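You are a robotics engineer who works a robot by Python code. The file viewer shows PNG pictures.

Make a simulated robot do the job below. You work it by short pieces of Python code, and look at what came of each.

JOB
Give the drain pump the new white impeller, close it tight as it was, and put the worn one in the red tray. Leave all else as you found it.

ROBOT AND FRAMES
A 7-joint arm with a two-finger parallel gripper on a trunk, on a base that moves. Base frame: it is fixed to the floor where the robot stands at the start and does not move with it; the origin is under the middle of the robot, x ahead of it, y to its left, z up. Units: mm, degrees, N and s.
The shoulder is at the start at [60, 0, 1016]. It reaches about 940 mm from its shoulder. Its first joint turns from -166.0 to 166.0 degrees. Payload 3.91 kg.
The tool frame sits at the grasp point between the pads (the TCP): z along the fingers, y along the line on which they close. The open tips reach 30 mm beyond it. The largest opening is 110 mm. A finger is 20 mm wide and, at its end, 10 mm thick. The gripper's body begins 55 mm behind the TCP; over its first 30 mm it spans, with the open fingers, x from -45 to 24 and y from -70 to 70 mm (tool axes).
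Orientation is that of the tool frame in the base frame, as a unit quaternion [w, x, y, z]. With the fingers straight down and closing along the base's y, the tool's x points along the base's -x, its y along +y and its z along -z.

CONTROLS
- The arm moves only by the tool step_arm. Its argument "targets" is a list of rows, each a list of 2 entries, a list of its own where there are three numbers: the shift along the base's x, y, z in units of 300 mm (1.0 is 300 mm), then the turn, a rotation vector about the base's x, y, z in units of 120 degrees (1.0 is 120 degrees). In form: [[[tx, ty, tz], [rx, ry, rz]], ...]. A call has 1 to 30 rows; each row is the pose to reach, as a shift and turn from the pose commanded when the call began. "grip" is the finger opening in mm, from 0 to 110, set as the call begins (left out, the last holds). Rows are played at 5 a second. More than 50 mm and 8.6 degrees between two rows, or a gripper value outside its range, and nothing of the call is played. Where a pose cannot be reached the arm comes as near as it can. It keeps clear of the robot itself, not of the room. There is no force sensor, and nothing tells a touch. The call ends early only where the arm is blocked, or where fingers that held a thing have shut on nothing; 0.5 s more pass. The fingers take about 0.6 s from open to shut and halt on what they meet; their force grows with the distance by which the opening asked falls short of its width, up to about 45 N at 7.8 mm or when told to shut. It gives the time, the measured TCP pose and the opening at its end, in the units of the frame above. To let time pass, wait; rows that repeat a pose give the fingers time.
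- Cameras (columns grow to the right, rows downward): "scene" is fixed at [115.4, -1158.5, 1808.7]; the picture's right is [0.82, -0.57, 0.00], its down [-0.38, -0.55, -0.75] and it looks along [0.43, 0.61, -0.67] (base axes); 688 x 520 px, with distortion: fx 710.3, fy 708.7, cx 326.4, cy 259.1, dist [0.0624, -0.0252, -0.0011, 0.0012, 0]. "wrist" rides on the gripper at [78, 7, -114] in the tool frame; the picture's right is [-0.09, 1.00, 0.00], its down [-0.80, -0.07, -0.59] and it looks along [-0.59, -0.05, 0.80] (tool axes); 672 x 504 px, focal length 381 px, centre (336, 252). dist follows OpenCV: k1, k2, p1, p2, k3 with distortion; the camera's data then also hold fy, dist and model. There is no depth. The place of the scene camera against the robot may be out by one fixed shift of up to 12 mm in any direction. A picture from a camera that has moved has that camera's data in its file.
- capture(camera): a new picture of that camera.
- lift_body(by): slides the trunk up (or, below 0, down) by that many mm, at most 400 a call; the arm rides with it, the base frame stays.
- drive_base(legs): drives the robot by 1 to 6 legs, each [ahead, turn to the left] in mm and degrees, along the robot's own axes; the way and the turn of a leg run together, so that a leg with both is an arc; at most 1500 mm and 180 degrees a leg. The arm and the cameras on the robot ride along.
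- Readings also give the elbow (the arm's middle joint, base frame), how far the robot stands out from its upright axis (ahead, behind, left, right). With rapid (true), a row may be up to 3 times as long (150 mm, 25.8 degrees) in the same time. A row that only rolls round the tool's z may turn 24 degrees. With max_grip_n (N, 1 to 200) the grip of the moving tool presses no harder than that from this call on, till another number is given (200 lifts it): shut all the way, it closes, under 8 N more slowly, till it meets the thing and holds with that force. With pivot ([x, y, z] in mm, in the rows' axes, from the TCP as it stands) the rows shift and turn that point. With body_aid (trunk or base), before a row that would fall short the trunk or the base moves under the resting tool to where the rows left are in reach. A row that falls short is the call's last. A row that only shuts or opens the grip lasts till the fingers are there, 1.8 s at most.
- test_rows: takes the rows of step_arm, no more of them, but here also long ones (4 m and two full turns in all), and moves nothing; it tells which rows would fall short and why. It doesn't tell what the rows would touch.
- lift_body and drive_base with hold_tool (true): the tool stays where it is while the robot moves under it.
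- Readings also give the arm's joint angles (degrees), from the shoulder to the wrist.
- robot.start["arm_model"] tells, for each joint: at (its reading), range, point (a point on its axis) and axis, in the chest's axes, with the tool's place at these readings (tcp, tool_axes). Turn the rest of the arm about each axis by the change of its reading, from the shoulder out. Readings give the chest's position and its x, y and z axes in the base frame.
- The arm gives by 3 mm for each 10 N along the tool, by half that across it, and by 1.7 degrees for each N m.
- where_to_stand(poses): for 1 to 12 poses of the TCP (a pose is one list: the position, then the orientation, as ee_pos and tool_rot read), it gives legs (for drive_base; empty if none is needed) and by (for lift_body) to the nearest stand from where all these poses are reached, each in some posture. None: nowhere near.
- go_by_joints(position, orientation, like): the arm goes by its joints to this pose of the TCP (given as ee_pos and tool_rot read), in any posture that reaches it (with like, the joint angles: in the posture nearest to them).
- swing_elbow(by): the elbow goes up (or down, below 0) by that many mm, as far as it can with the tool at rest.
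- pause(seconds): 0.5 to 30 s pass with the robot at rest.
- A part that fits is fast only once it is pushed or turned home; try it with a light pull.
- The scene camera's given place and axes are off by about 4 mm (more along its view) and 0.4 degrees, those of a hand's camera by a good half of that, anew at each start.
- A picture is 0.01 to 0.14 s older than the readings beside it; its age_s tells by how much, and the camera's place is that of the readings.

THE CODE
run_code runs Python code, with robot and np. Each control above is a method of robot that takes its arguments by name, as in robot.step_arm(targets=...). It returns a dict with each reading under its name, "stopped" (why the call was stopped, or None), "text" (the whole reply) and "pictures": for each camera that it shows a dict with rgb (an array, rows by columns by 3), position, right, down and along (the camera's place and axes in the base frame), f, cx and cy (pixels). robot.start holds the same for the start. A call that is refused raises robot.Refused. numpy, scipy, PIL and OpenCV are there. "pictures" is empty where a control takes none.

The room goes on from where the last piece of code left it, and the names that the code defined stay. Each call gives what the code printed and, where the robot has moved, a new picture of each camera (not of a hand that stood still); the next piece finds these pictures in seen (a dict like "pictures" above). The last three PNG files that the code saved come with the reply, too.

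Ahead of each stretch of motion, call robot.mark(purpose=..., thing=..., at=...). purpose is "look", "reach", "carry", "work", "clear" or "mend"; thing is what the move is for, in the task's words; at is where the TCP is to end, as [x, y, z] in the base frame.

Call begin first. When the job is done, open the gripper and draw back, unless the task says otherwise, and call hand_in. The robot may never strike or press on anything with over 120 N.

Request:
begin()

```text
The code runs in /workdir/runs/start0.
clock: 0.0
ee_pos: [425.2, -50.0, 1120.9]
tool_rot: [0.0, 0.0, 1.0, 0.0]
opening: 110.1
joint angles: [6.6, -2.2, -1.2, 110.0, 0.0, 72.1, -7.7]
elbow: [84.8, -3.6, 1396.5]
trunk travel left (down, up): [-461.0, 149.0]
robot x, y, heading: [-4.5, -0.5, -0.0]
stands out: [470.0, 250.0, 258.0, 258.0]
chest position: [-0.7, 0.3, 1016.5]
chest axes: [[1.0, 0.0, 0.0], [0.0, 1.0, -0.0001], [0.0, 0.0001, 1.0]]
at 0 s; pictures: scene, wrist
```

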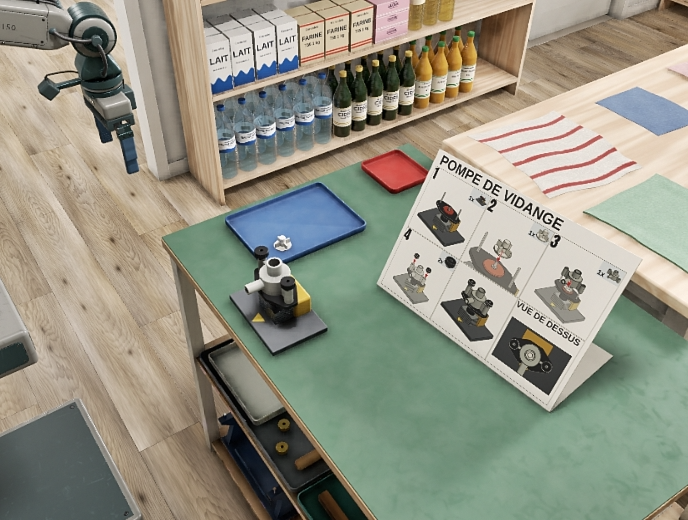

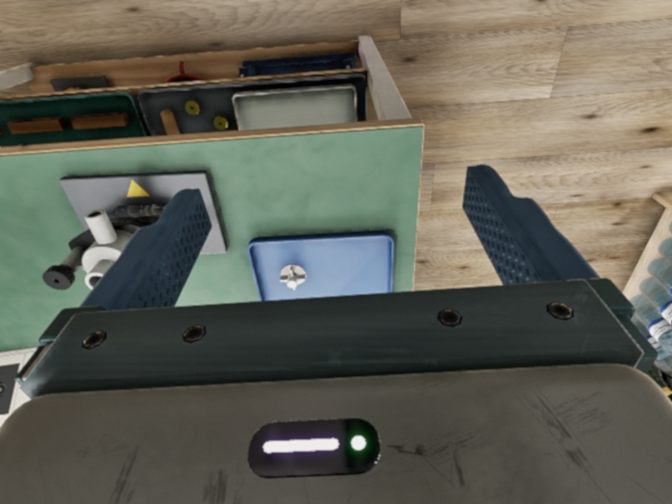

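```python
from PIL import Image
import cv2
S=robot.start
print(S.keys())
for k,v in S['pictures'].items():
    print(k,{a:b for a,b in v.items() if a!='rgb'})
print(S['arm_model'])
def crop(p,box,s,name):
    im=Image.fromarray(p['rgb']).crop(box)
    im=im.resize((int(im.width*s),int(im.height*s)),Image.LANCZOS); im.save(name)
sc=S['pictures']['scene']
crop(sc,(370,140,650,420),4,'a.png')
crop(sc,(210,170,380,370),6,'b.png')
crop(S['pictures']['wrist'],(30,150,330,330),4,'c.png')
```

```text
dict_keys(['stopped', 'text', 'clock', 'ee_pos', 'tool_rot', 'opening', 'joint angles', 'elbow', 'trunk travel left (down, up)', 'robot x, y, heading', 'stands out', 'chest position', 'chest axes', 'pictures', 'arm_model'])
scene {'position': array([  115.4, -1158.5,  1808.7]), 'right': array([ 0.8213, -0.5706,  0.    ]), 'down': array([-0.3796, -0.5463, -0.7466]), 'along': array([ 0.426 ,  0.6132, -0.6652]), 'f': 710.3, 'cx': 326.4, 'cy': 259.1, 'fy': 708.7, 'dist': array([ 0.0624, -0.0252, -0.0011,  0.0012,  0.    ]), 'model': 'radial', 'age_s': 0.03}
wrist {'position': array([ 346.3,  -42.8, 1233.8]), 'right': array([ 0.0884,  0.9961, -0.    ]), 'down': array([ 0.8012, -0.0711,  0.5942]), 'along': array([ 0.5919, -0.0526, -0.8043]), 'f': 381.1, 'cx': 336.0, 'cy': 252.0, 'age_s': 0.024}
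{'at': [6.56, -2.16, -1.15, 110.04, -0.05, 72.12, -7.7], 'range': [[-164.0, 164.0], [-84.0, 118.0], [-147.0, 147.0], [2.0, 147.0], [-164.0, 164.0], [-115.0, 115.0], [-172.0, 172.0]], 'point': [[60.0, -0.1, -159.9], [60.0, -0.1, 0.1], [55.7, 0.4, 114.0], [83.2, -3.5, 381.2], [200.3, -19.4, 382.8], [424.8, -49.7, 309.7], [424.8, -49.7, 239.7]], 'axis': [[0.0, 0.0001, -1.0], [0.1143, 0.9934, 0.0001], [-0.0375, 0.0042, 0.9993], [0.1343, 0.9909, 0.0008], [0.9431, -0.1275, -0.307], [0.134, 0.991, 0.0], [0.0, 0.0, -1.0]], 'slides': [False, False, False, False, False, False, False], 'tcp': [424.8, -49.7, 104.7], 'tool_axes': [[-1.0, 0.0, 0.0], [0.0, 1.0, 0.0], [0.0, 0.0, -1.0]]}
at 0 s; pictures: a.png, b.png, c.png
```

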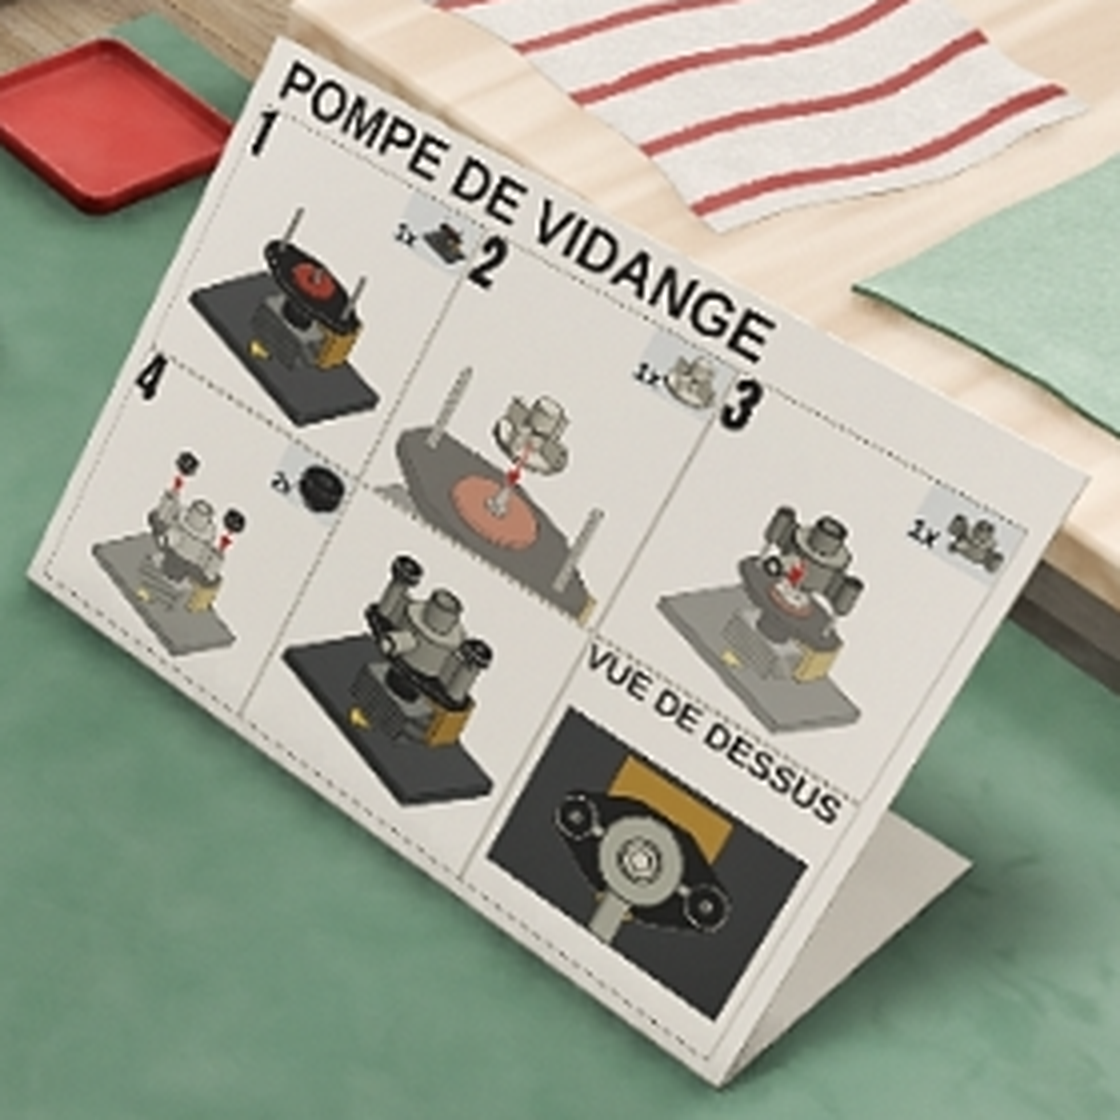

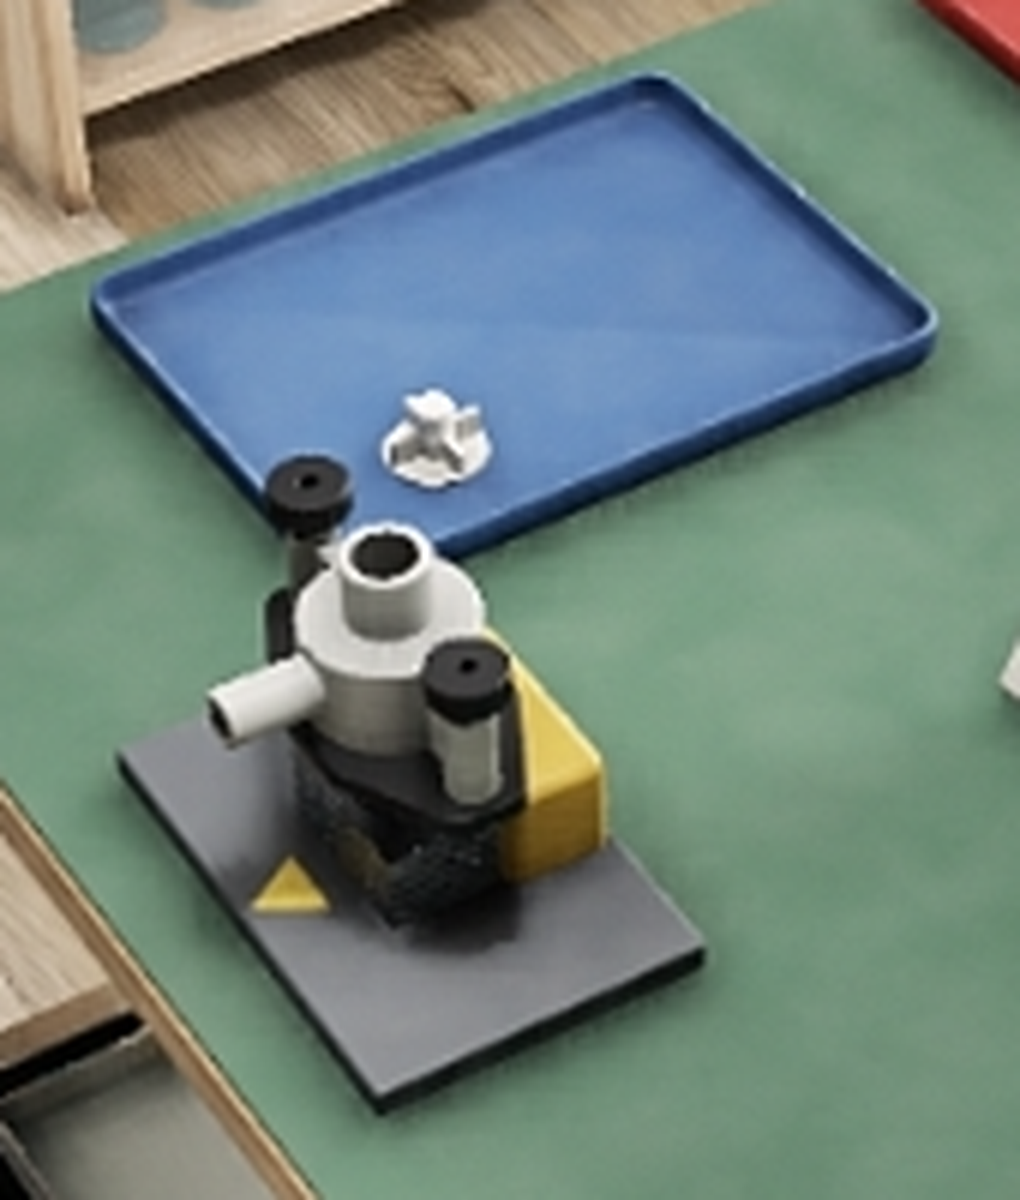

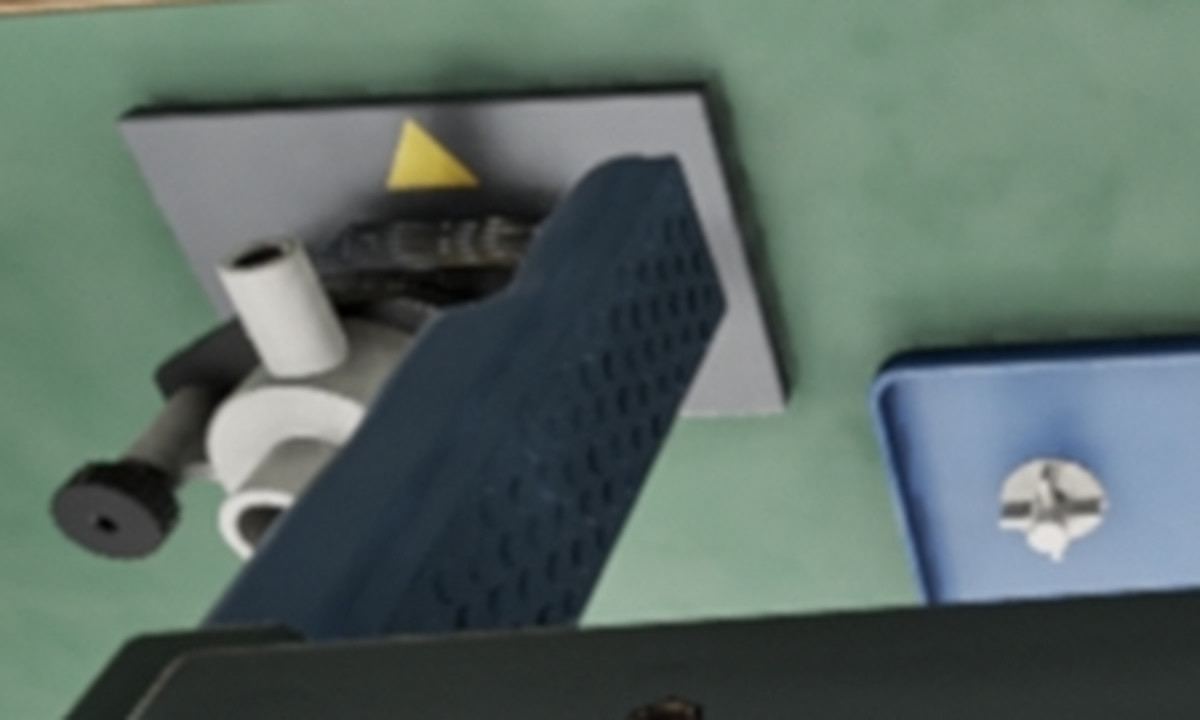

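```python
from scipy.spatial.transform import Rotation as Rot
def ray(p,uv):
    uv=np.array(uv,float)
    K=np.array([[p['f'],0,p['cx']],[0,p.get('fy',p['f']),p['cy']],[0,0,1]])
    d=np.array(p.get('dist',np.zeros(5)),float)
    n=cv2.undistortPoints(uv.reshape(1,1,2),K,d).ravel()
    v=n[0]*np.array(p['right'])+n[1]*np.array(p['down'])+np.array(p['along'])
    return np.array(p['position'],float),v/np.linalg.norm(v)
def proj(p,X):
    X=np.atleast_2d(np.array(X,float))-np.array(p['position'])
    c=np.stack([X@p['right'],X@p['down'],X@p['along']],1)
    K=np.array([[p['f'],0,p['cx']],[0,p.get('fy',p['f']),p['cy']],[0,0,1]])
    d=np.array(p.get('dist',np.zeros(5)),float)
    return cv2.projectPoints(c,np.zeros(3),np.zeros(3),K,d)[0].reshape(-1,2)
def tri(*obs):
    A=np.zeros((3,3));b=np.zeros(3);R=[]
    for p,uv in obs:
        o,v=ray(p,uv);M=np.eye(3)-np.outer(v,v);A+=M;b+=M@o;R.append((o,M))
    X=np.linalg.solve(A,b)
    return X.round(1),[round(float(np.linalg.norm(M@(X-o))),1) for o,M in R]
def onz(p,uv,z):
    o,v=ray(p,uv);return (o+v*(z-o[2])/v[2]).round(1)
w0=S['pictures']['wrist']
def b_(x,y): return (210+x/6-.5,170+y/6-.5)
def c_(x,y): return (30+x/4-.5,150+y/4-.5)
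print('nutR',tri((sc,b_(467,665)),(w0,c_(105,523))))
print('imp top',tri((sc,b_(430,403)),(w0,c_(1046,541))))
print('plate c1',tri((sc,b_(378,1098)),(w0,c_(120,122))))
print('plate c2',tri((sc,b_(118,755)),(w0,c_(701,94))))
print('tri tip',tri((sc,b_(250,910)),(w0,c_(409,119))))
print('spout',tri((sc,b_(220,718)),(w0,c_(257,255))))
print('table corner',tri((sc,(162.5,238)),(w0,(423,124))))
src=np.float32([[438.5,149],[643,257],[550,411],[376.5,284]])
H=cv2.getPerspectiveTransform(src,np.float32([[0,0],[1400,0],[1400,1000],[0,1000]]))
Image.fromarray(cv2.warpPerspective(sc['rgb'],H,(1400,1000),flags=cv2.INTER_LANCZOS4)).save('a.png')
```

```text
nutR (array([ 583.4, -358.7,  931.3]), [3.1, 3.1])
imp top (array([ 703.3, -138.5,  824.9]), [3.1, 3.1])
plate c1 (array([ 522.7, -395.2,  810.8]), [2.5, 2.5])
plate c2 (array([ 530.2, -217.4,  809.7]), [2.9, 2.9])
tri tip (array([ 529.2, -306.4,  812.7]), [2.9, 2.9])
spout (array([ 525.6, -306.1,  899.5]), [3.3, 3.3])
table corner (array([503.3,  45.2, 789.8]), [5.0, 5.0])
at 0 s; pictures: a.png
```

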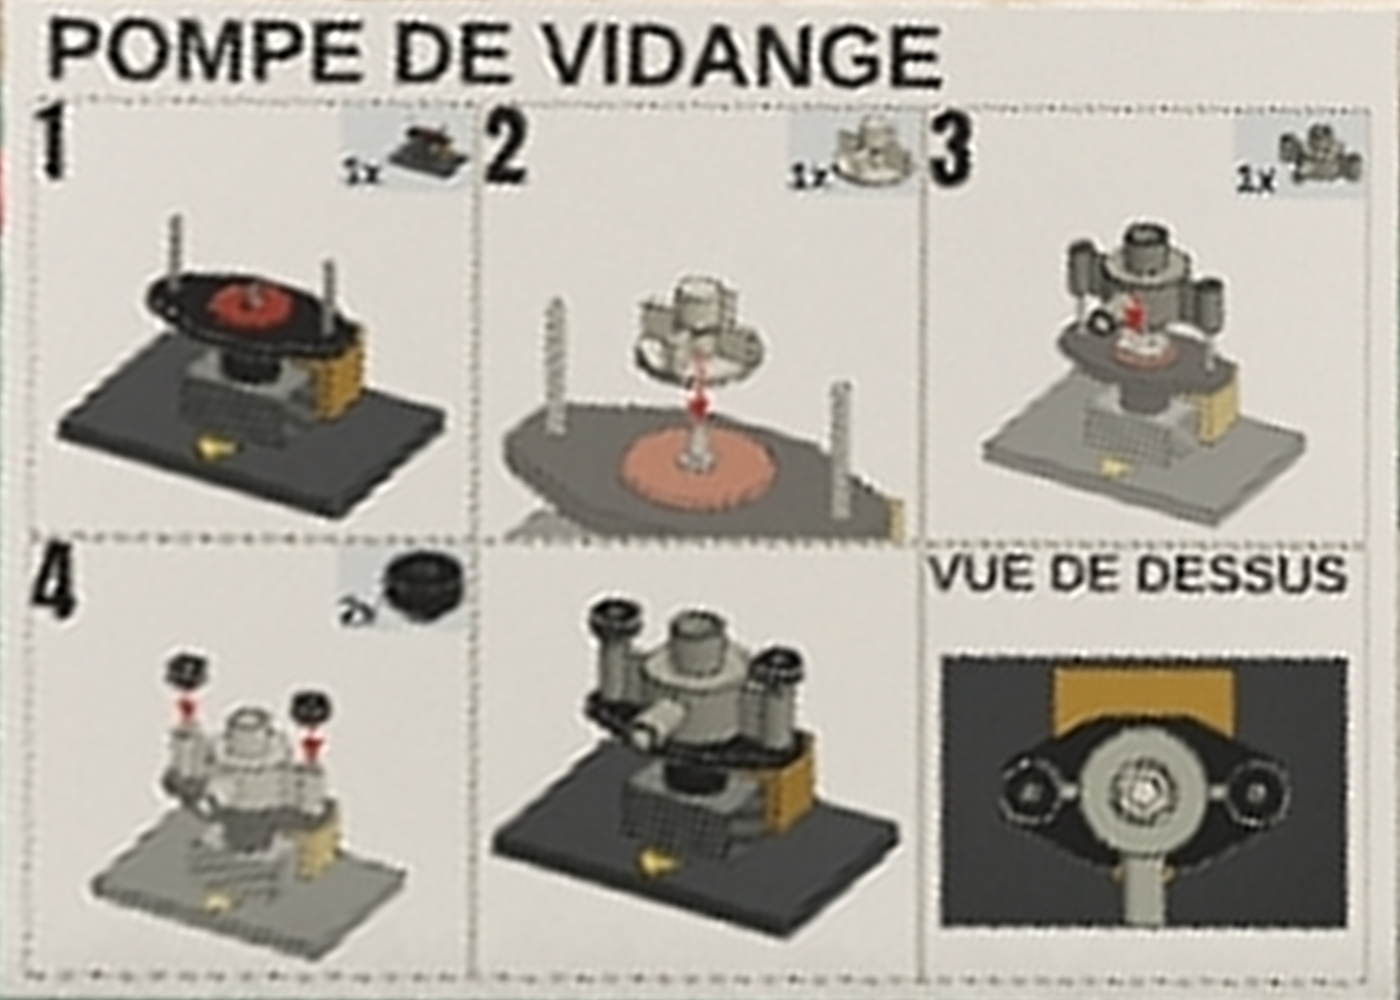

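```python
print('nutR',onz(sc,b_(467,665),931),'nutL',onz(sc,b_(310,481),931))
print('nut edge',onz(sc,b_(424,668),931),onz(sc,b_(510,665),931))
for z in (920,925,931): print('inlet',onz(sc,b_(385,553),z),onz(sc,b_(339,556),z),onz(sc,b_(432,552),z))
print('blue',[onz(sc,b_(*u),812) for u in [(88,295),(660,65),(945,325)]])
print('red',[onz(sc,u,812) for u in [(360,163),(398,149),(431,173),(394,191)]])
print('card',[onz(sc,u,800) for u in [(376.5,284),(550,411),(613,356)]])
print(robot.where_to_stand(poses=[[583,-359,950,0,0,1,0],[586,-259,950,0,0,1,0],[703,-138,840,0,0,1,0],[1050,-100,850,0,0,1,0]]))
crop(sc,(235,235,325,335),12,'a.png')
```

```text
nutR [ 587.  -356.6  931. ] nutL [ 591.8 -257.2  931. ]
nut edge [ 575.7 -350.3  931. ] [ 597.6 -363.9  931. ]
inlet [ 599.3 -288.9  920. ] [ 586.7 -281.9  920. ] [ 611.6 -296.8  920. ]
inlet [ 596.5 -293.8  925. ] [ 584.1 -286.8  925. ] [ 608.8 -301.7  925. ]
inlet [ 593.3 -299.6  931. ] [ 580.9 -292.7  931. ] [ 605.4 -307.5  931. ]
blue [array([642.9,   4.2, 812. ]), array([903. ,   4.4, 812. ]), array([ 896.2, -193.5,  812. ])]
red [array([1027.3,    7.9,  812. ]), array([1144.4,    3.1,  812. ]), array([1142.9, -125.7,  812. ]), array([1022.9, -131.9,  812. ])]
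card [array([ 801.9, -350.6,  800. ]), array([ 851.7, -767.9,  800. ]), array([1039.7, -748.4,  800. ])]
{'stopped': None, 'text': 'legs: [[0.0, 26.6], [670.8, 0.0], [0.0, -26.6]]\nby: 100.0', 'legs': [[0.0, 26.6], [670.8, 0.0], [0.0, -26.6]], 'by': 100.0, 'pictures': {}}
at 0 s; pictures: scene, wrist, a.png
```

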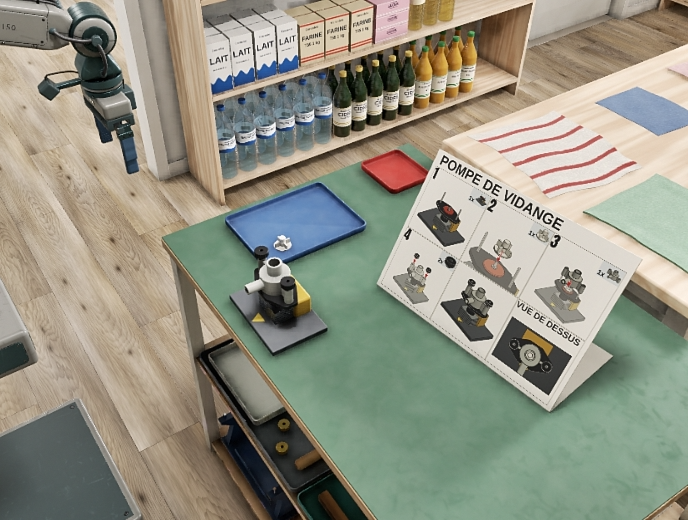

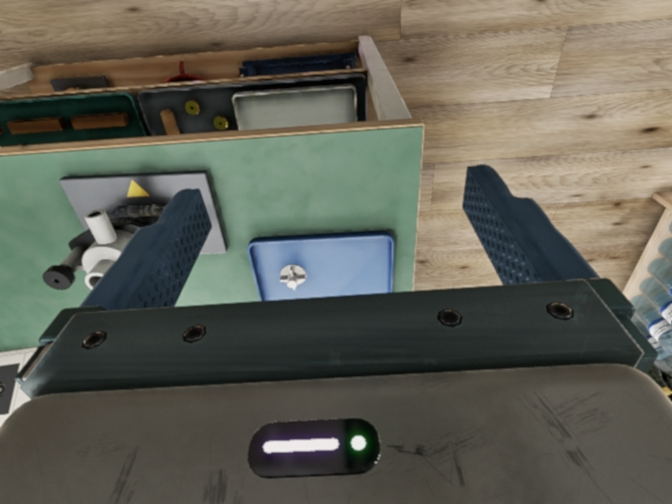

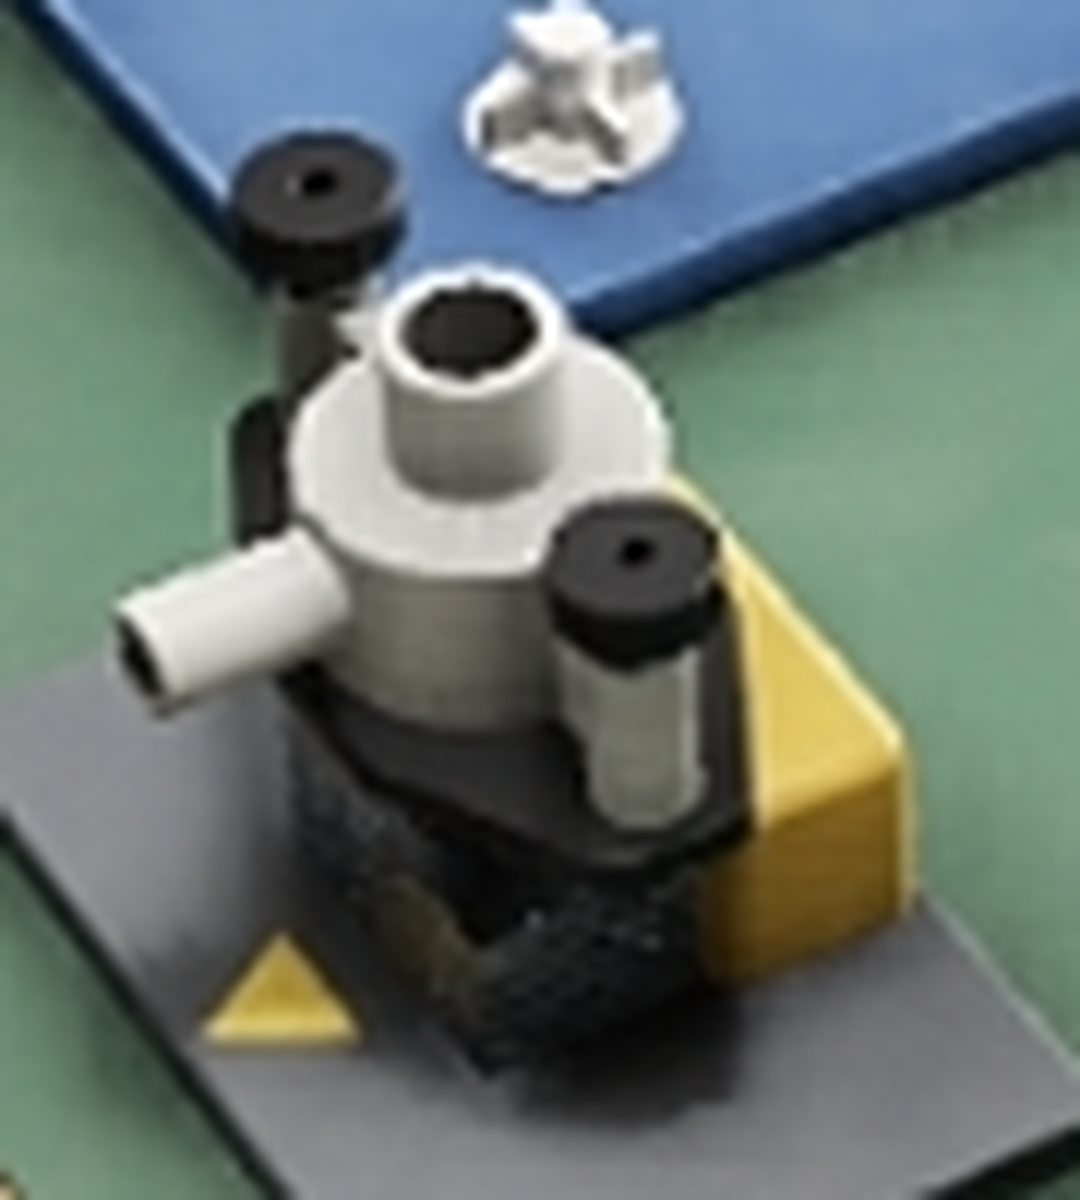

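```python
for z in (200,250,300,350,400): print(z,onz(sc,(78,400),z),onz(sc,(140,515),z))
for z in (500,600,700,800): print(z,onz(sc,(26,332),z),onz(sc,(0,282),z))
print('table edge',onz(sc,(162.5,238),800),onz(sc,(375,520),800))
print('leg',onz(sc,(210,447),0), onz(w0,(360,37),0))
def Rz(a): return Rot.from_euler('z',a,degrees=True)
R0=Rot.from_quat([0,1,0,0])
def q2R(q): return Rot.from_quat([q[1],q[2],q[3],q[0]])
def R2q(R):
    q=R.as_quat(); return [q[3],q[0],q[1],q[2]]
for tilt in (0,15,25,35,45):
  for d in (150,190):
    R=Rot.from_euler('y',-tilt,degrees=True)*R0
    r=robot.test_rows(targets=[[list((np.array([1065-d,-62,850])-S['ee_pos'])/300),[0,-tilt/120,0]]])
    print(tilt,d,r['text'])
```

```text
200 [246.  234.1 200. ] [ 247.5 -181.6  200. ]
250 [242.  190.8 250. ] [ 243.4 -212.   250. ]
300 [237.9 147.5 300. ] [ 239.3 -242.3  300. ]
350 [233.8 104.2 350. ] [ 235.2 -272.7  350. ]
400 [229.8  61.  400. ] [ 231.1 -303.1  400. ]
500 [191.3 247.6 500. ] [191.7 465.3 500. ]
600 [185.5 140.1 600. ] [185.9 341.2 600. ]
700 [179.7  32.7 700. ] [180.  217.1 700. ]
800 [173.9 -74.7 800. ] [174.2  93.  800. ]
table edge [504.7  34.7 800. ] [ 484.1 -755.5  800. ]
leg [517.6  20.6   0. ] [503.8  11.6   0. ]
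0 150 would fall short: row 1 (row 1: the arm is stretched; short by 150.0 mm and 0.0 degrees; no clear posture reaches the last pose from here; it does with the base 200.0 mm ahead and 0.0 to the left; with body_aid the robot looks for a place from which the rows are in reach)
0 190 would fall short: row 1 (row 1: the arm is stretched; short by 103.0 mm and 0.0 degrees; no clear posture reaches the last pose from here; it does with the base 200.0 mm ahead and 0.0 to the left; with body_aid the robot looks for a place from which the rows are in reach)
15 150 would fall short: row 1 (row 1: the arm is stretched; short by 94.0 mm and 2.0 degrees; no clear posture reaches the last pose from here; it does with the base 200.0 mm ahead and 0.0 to the left; with body_aid the robot looks for a place from which the rows are in reach)
15 190 would fall short: row 1 (row 1: the arm is stretched; short by 41.0 mm and 1.0 degrees; no clear posture reaches the last pose from here; it does with the base 100.0 mm ahead and 0.0 to the left; it does with the tool turned by [0.0, -30.0, 0.0] degrees about the base axes; with body_aid the robot looks for a place from which the rows are in reach)
25 150 would fall short: row 1 (row 1: the arm is stretched; short by 50.0 mm and 2.0 degrees; no clear posture reaches the last pose from here; it does with the base 100.0 mm ahead and 0.0 to the left; with body_aid the robot looks for a place from which the rows are in reach)
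25 190 every row is in reach
35 150 would fall short: row 1 (row 1: the arm is stretched; short by 8.0 mm and 0.0 degrees; no clear posture reaches the last pose from here; it does with the base 100.0 mm ahead and 0.0 to the left; it does with the tool turned by [0.0, -30.0, 0.0] degrees about the base axes; with body_aid the robot looks for a place from which the rows are in reach)
35 190 every row is in reach
45 150 every row is in reach
45 190 every row is in reach
at 0 s; pictures: scene, wrist
```

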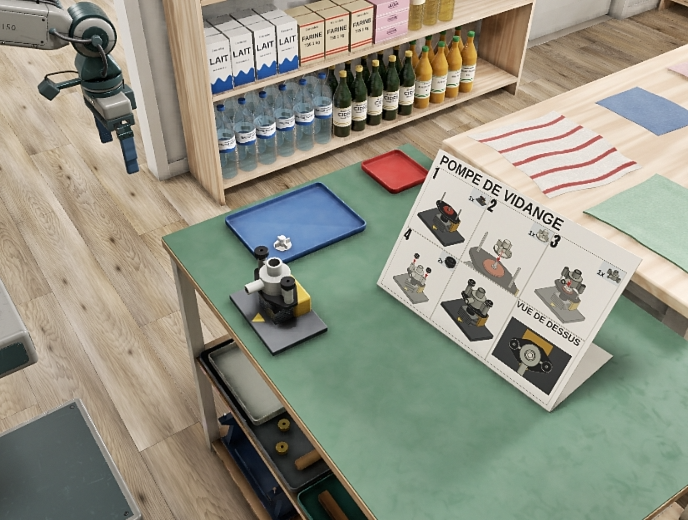

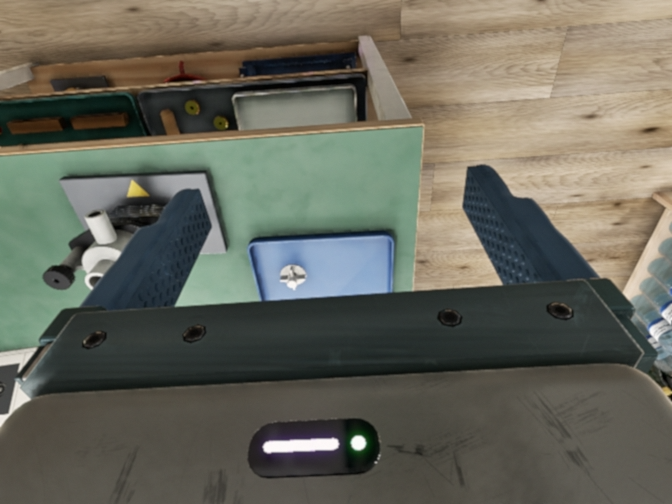

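```python
robot.mark(purpose="reach",thing="drain pump",at=[630,-50,1121])
r=robot.drive_base(legs=[[205,0]])
print(r['text'])
last=r
```

```text
clock: 1.9
ee_pos: [628.5, -48.5, 1120.5]
tool_rot: [0.0, 0.0, 1.0, 0.0]
opening: 110.1
joint angles: [6.6, -2.2, -1.2, 110.0, -0.1, 72.1, -7.7]
elbow: [286.6, -2.2, 1393.5]
trunk travel left (down, up): [-461.0, 149.0]
robot x, y, heading: [203.0, 1.5, -0.1]
stands out: [470.0, 250.0, 258.0, 258.0]
chest position: [203.2, 0.6, 1017.7]
chest axes: [[1.0, 0.0, -0.0003], [0.0, 1.0, -0.0001], [0.0003, 0.0001, 1.0]]
at 2 s; pictures: scene, wrist
```

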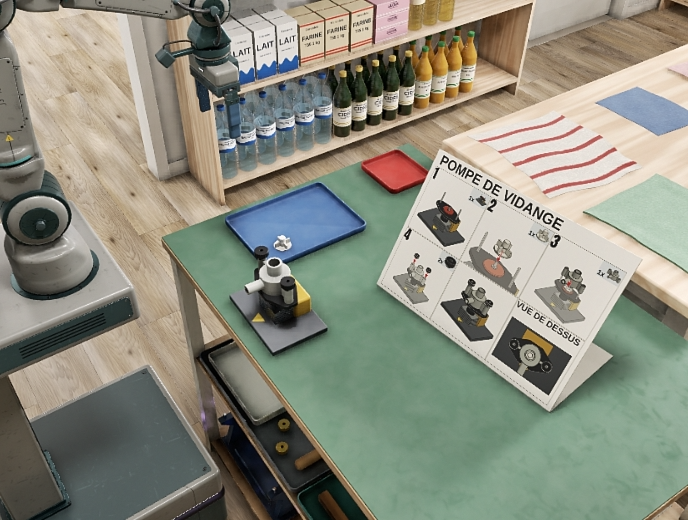

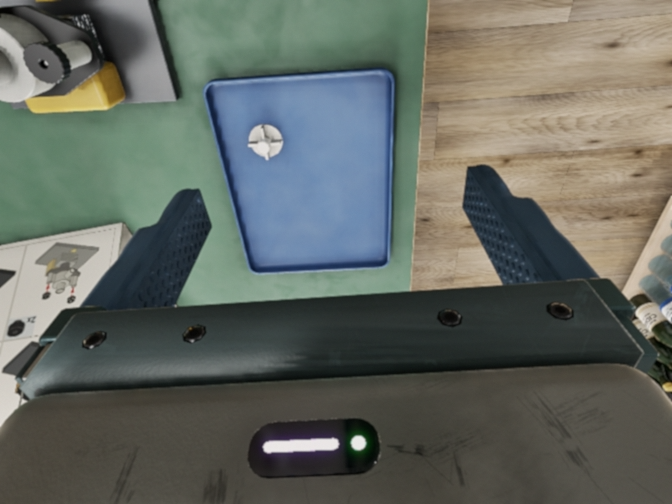

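```python
PICS={}
def keep(name,r=None):
    c=robot.capture(camera='wrist'); p=dict(c['pictures']['wrist'])
    rr=c if 'ee_pos' in c else last
    p['ee']=np.array(rr['ee_pos']);p['q']=np.array(rr['tool_rot']);p['open']=rr['opening'];p['cmd']=(cmdP.copy(),cmdR)
    PICS[name]=p;return p
cmdP=np.array(last['ee_pos'],float);cmdR=q2R(last['tool_rot'])
p=dict(w0);p['ee']=np.array(S['ee_pos']);p['q']=np.array(S['tool_rot']);PICS['w0']=p
w1=keep('w1')
def yawof(R):
    v=(R*R0.inv()).as_matrix()[:,0];return np.degrees(np.arctan2(v[1],v[0]))
cmdYaw=0.0
def show(r):
    R=q2R(r['tool_rot']);z=R.as_matrix()[:,2]
    print('t',r['clock'],'pos',r['ee_pos'],'err',(np.array(r['ee_pos'])-cmdP).round(1),'yaw %.1f'%yawof(R),'rot err',np.degrees((R*cmdR.inv()).as_rotvec()).round(1),'open',r['opening'],'j',r['joint angles'],'STOP' if r['stopped'] else '',r['stopped'] or '')
def rows_of(poses):
    return [[list(map(float,(np.array(P)-cmdP)/300)),list(map(float,np.degrees((R*cmdR.inv()).as_rotvec())/120))] for P,R in poses]
def play(poses,**kw):
    global cmdP,cmdR,last
    r=robot.step_arm(targets=rows_of(poses),**kw)
    cmdP=np.array(poses[-1][0],float);cmdR=poses[-1][1];last=r;show(r)
    if r['stopped']: print(r['text'])
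    return r
def line(P0,y0,P1,y1,step=40,astep=8.2,n=None):
    P0=np.array(P0,float);P1=np.array(P1,float)
    n=n or max(1,int(np.ceil(max(np.linalg.norm(P1-P0)/step,abs(y1-y0)/astep))))
    return [(P0+(P1-P0)*i/n,Rz(y0+(y1-y0)*i/n)*R0) for i in range(1,n+1)]
def go(P,yaw=None,step=40,astep=8.2,n=None,**kw):
    global cmdYaw
    yaw=cmdYaw if yaw is None else yaw
    r=play(line(cmdP,cmdYaw,P,yaw,step,astep,n),**kw);cmdYaw=yaw;return r
print(tri((sc,b_(310,481)),(w1,(44,63))), tri((w0,c_(1046,541)),(w1,(262,149))))
robot.mark(purpose="reach",thing="left thumb nut of the pump",at=[589,-258,950])
go([596,-225,1030],-90)
w2=keep('w2')
crop(w2,(200,100,480,310),5,'a.png')
```

```text
(array([ 588.6, -258.8,  932.4]), [2.2, 2.2]) (array([ 707.2, -141. ,  815.8]), [0.3, 0.3])
t 4.6 pos [596.3, -226.1, 1031.4] err [ 0.3 -1.1  1.4] yaw -89.8 rot err [0.2 0.  0.2] open 110.1 j [19.8, 7.5, -15.7, 114.5, 2.6, 58.4, 53.1]
at 5 s; pictures: scene, wrist, a.png
```

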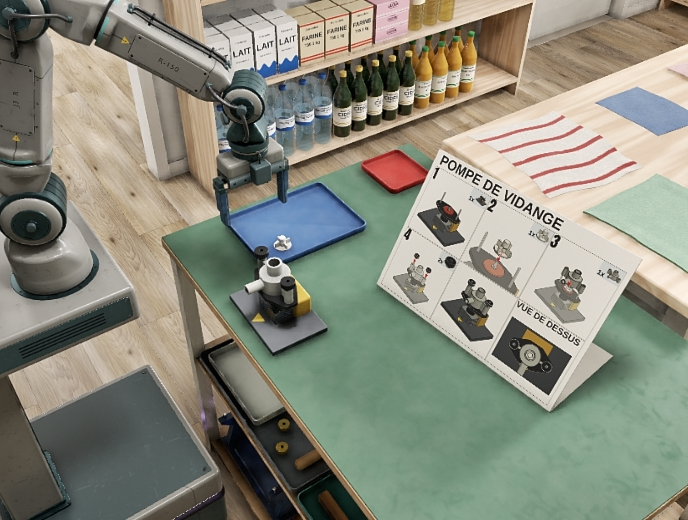

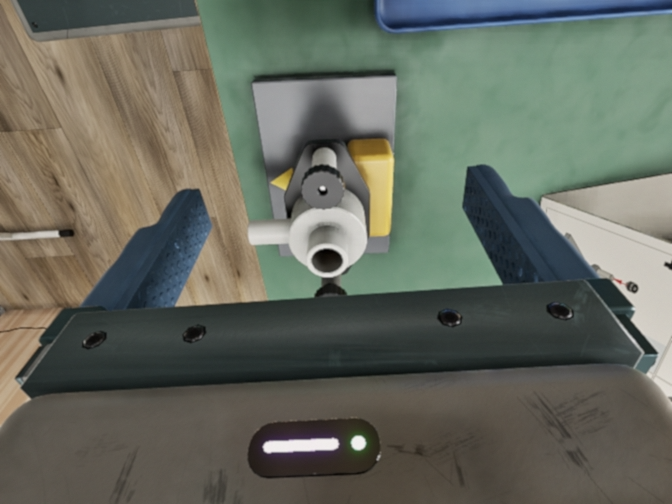

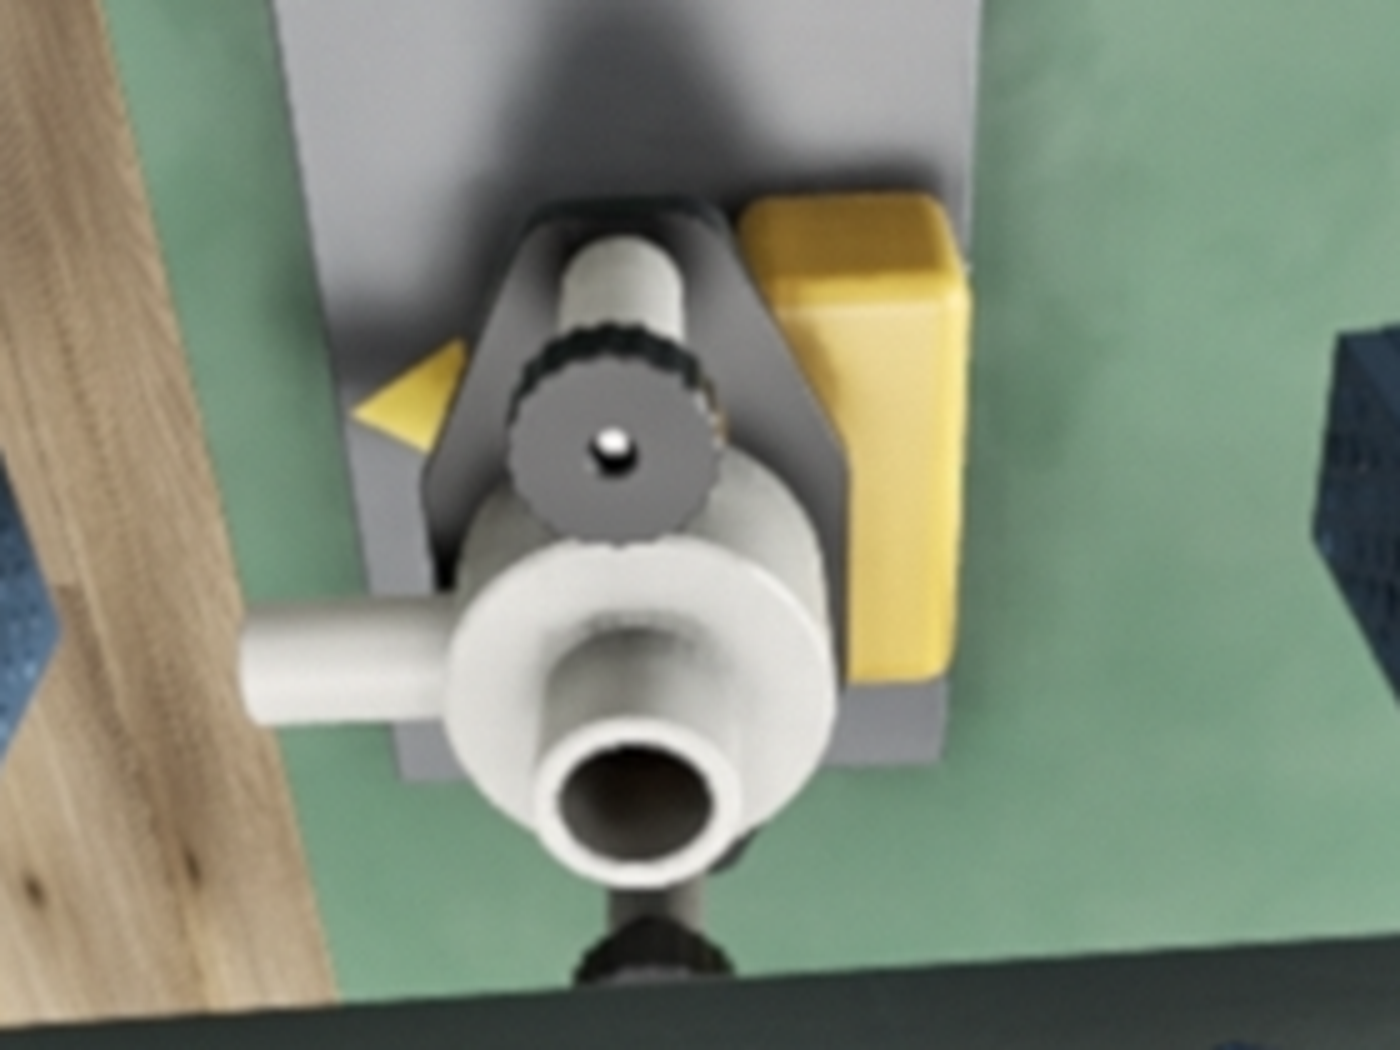

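```python
def U(box,s):
    return lambda x,y:(box[0]+x/s-.5,box[1]+y/s-.5)
u=U((200,100),5)
for k,p in PICS.items():
    R=q2R(p['q']); print(k,p['position'],p['ee'],R.inv().apply(p['position']-p['ee']).round(2),R.inv().apply(p['along']).round(4),R.inv().apply(p['right']).round(4))
print('nutL',tri((w2,u(613,452)),(w1,(43.5,62.5))),tri((w2,u(613,452)),(w1,(43.5,62.5)),(sc,b_(310,481))))
print('inlet',tri((w2,u(636,803)),(sc,b_(385,553))))
print('tri',tri((w2,u(352,413)),(w0,c_(409,119))))
print('c2',tri((w2,(252,82)),(w0,c_(701,94))))
print('c3',tri((w2,(396.5,75)),(w0,c_(785,412)),(w1,(175,100))))
c=robot.capture(camera='wrist');print(c['text'],c['pictures']['wrist']['position'])
crop(w1,(0,0,200,150),7,'a.png')
```

```text
w0 [ 346.3  -42.8 1233.8] [ 425.2  -50.  1120.9] [  78.9    7.2 -112.9] [-0.5919 -0.0526  0.8043] [-0.0884  0.9961  0.    ]
w1 [ 550.8  -42.8 1234.9] [ 628.5  -48.5 1120.5] [  77.7    5.7 -114.4] [-0.5932 -0.0522  0.8033] [-8.740e-02  9.961e-01  2.000e-04]
w2 [ 602.5 -149.5 1146.2] [ 596.3 -226.1 1031.4] [  76.91    6.42 -114.58] [-0.5906 -0.0523  0.8052] [-8.780e-02  9.962e-01  4.000e-04]
nutL (array([ 585.2, -253.8,  938.6]), [0.2, 0.2]) (array([ 587.1, -258.2,  932.6]), [2.8, 1.0, 3.8])
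inlet (array([ 585.4, -307.7,  939.8]), [3.0, 3.0])
tri (array([ 525.7, -304.9,  813.4]), [0.3, 0.3])
c2 (array([ 527. , -216.3,  810.1]), [0.5, 0.5])
c3 (array([ 646. , -222.2,  811. ]), [1.8, 1.0, 2.1])
taken [ 602.5 -149.5 1146.2]
at 5 s; pictures: a.png
```

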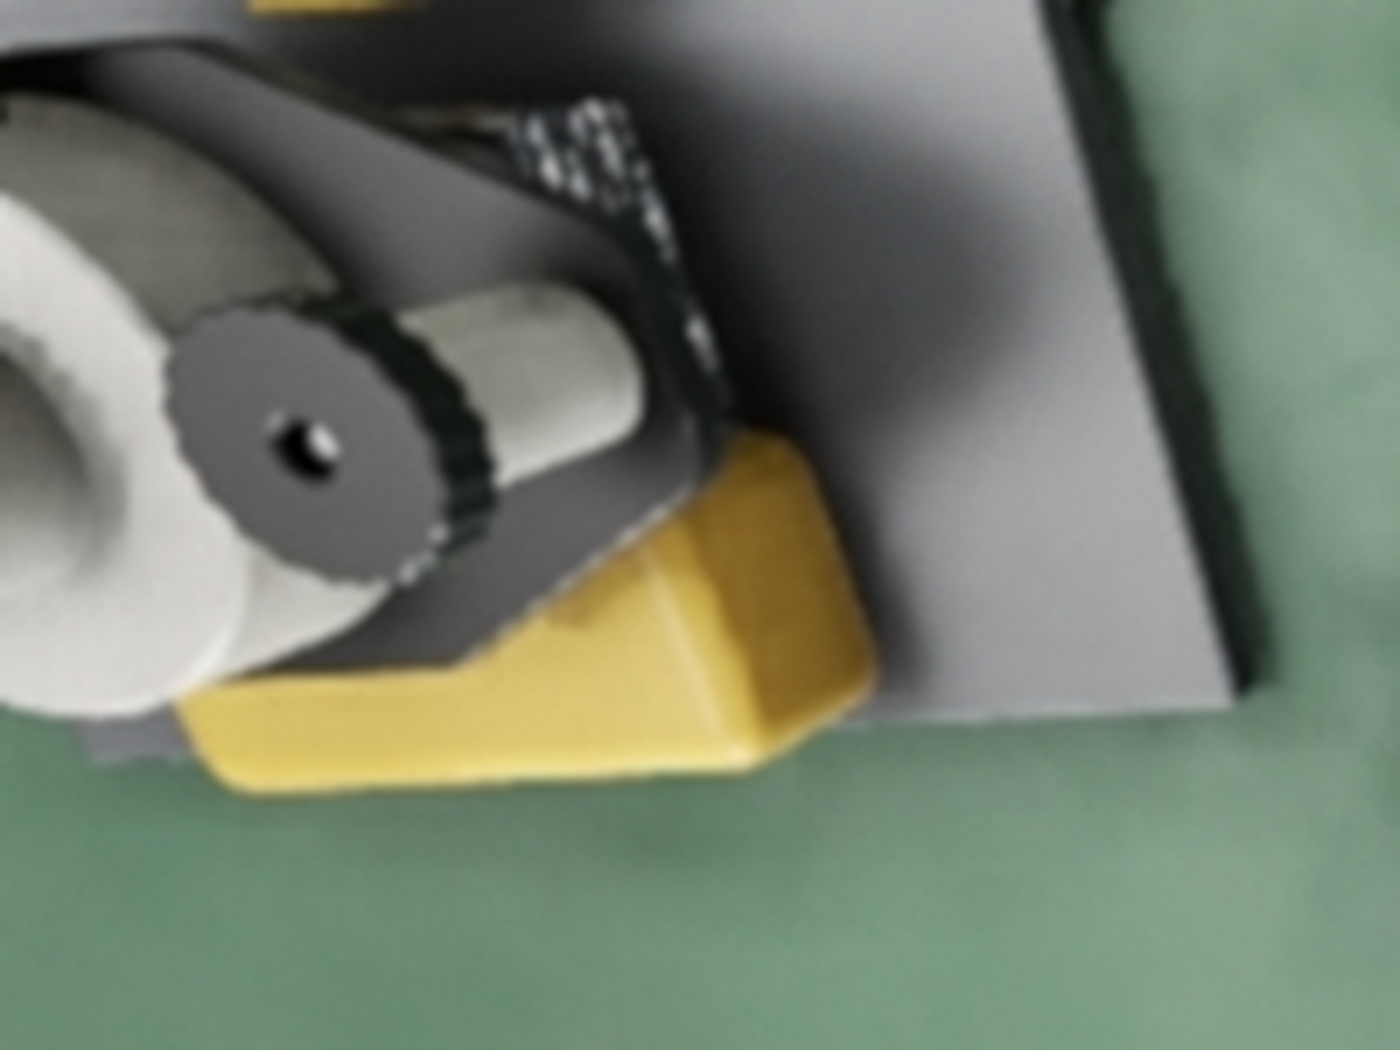

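```python
go([586,-256,985],-205,grip=42)
w3=keep('w3')
crop(w3,(200,100,480,310),5,'a.png')
print(w3['position'])
```

```text
t 8.0 pos [584.8, -256.6, 986.6] err [-1.2 -0.6  1.6] yaw 155.2 rot err [ 0.  -0.4  0.2] open 41.8 j [11.3, 13.5, -30.9, 116.9, 9.0, 51.7, 157.8]  
[ 652.8 -294.8 1100.1]
at 8 s; pictures: scene, wrist, a.png
```

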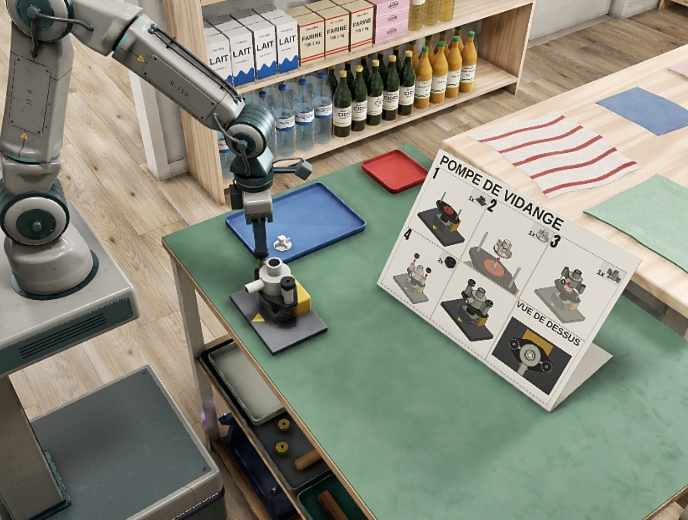

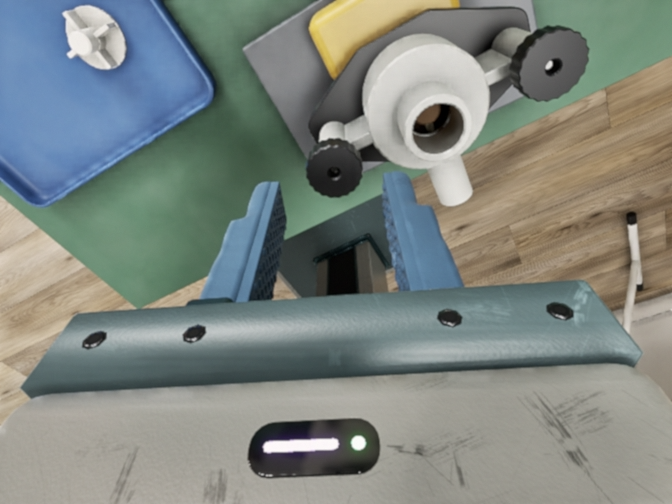

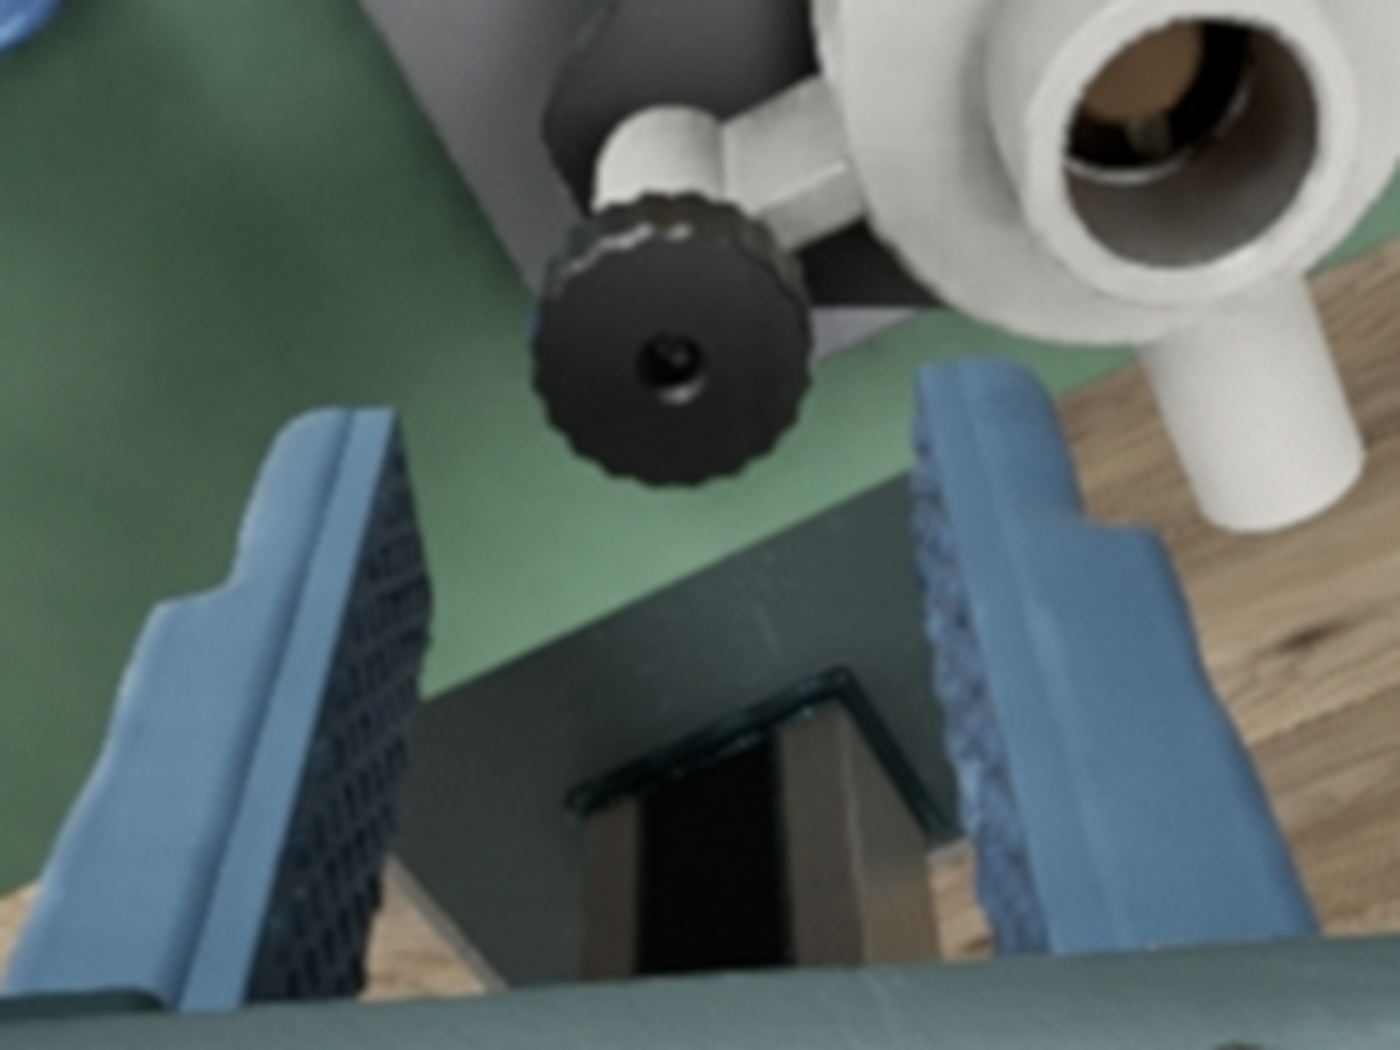

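```python
crop(w3,(380,0,620,180),6,'a.png')
crop(w3,(40,0,280,120),6,'b.png')
def T2B(p,X): return q2R(p['q']).apply(X)+p['ee']
def camT(p):
    # tool pose implied by camera data
    Rc=np.stack([p['right'],p['down'],p['along']],1)
    R=Rot.from_matrix(Rc@RC0.T); return p['position']-R.apply(TC0),R
RC0=R0.inv().as_matrix()@np.stack([w0['right'],w0['down'],w0['along']],1)
TC0=np.array([78,7,-114.])
tp=dict(position=TC0,right=RC0[:,0],down=RC0[:,1],along=RC0[:,2],f=381.1,cx=336,cy=252)
for o in (41.8,110.1):
    print(proj(tp,[[10,-o/2,30],[10,o/2,30],[-10,-o/2,30],[-10,o/2,30]]).round(1))
print(u(395,408),u(918,365),u(433,605))
for k,p in PICS.items(): print(k,camT(p)[0].round(1),p['ee'],p.get('cmd',[0])[0],np.degrees((camT(p)[1]*q2R(p['q']).inv()).as_rotvec()).round(2))
im=Image.new('RGB',(1400,700))
im.paste(Image.fromarray(w2['rgb']).crop((160,175,230,245)).resize((700,700),Image.LANCZOS),(0,0))
im.paste(Image.fromarray(w2['rgb']).crop((445,155,515,225)).resize((700,700),Image.LANCZOS),(700,0));im.save('c.png')
```

```text
[[283.3 181.6]
 [384.7 173.3]
 [291.  222.6]
 [385.3 215.4]]
[[202.5 188.2]
 [469.7 166.4]
 [215.7 228.3]
 [464.2 209.4]]
(278.5, 181.1) (383.1, 172.5) (286.1, 220.5)
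w0 [ 424.3  -49.8 1119.8] [ 425.2  -50.  1120.9] 0 [ 0. -0.  0.]
w1 [ 629.   -49.8 1121. ] [ 628.5  -48.5 1120.5] [ 628.5  -48.5 1120.5] [-0.02 -0.09  0.06]
w2 [ 595.8 -227.  1031.9] [ 596.3 -226.1 1031.4] [ 596. -225. 1030.] [0.09 0.01 0.04]
w3 [ 585.3 -255.5  985.9] [ 584.8 -256.6  986.6] [ 586. -256.  985.] [ 0.02  0.2  -0.06]
at 8 s; pictures: a.png, b.png, c.png
```

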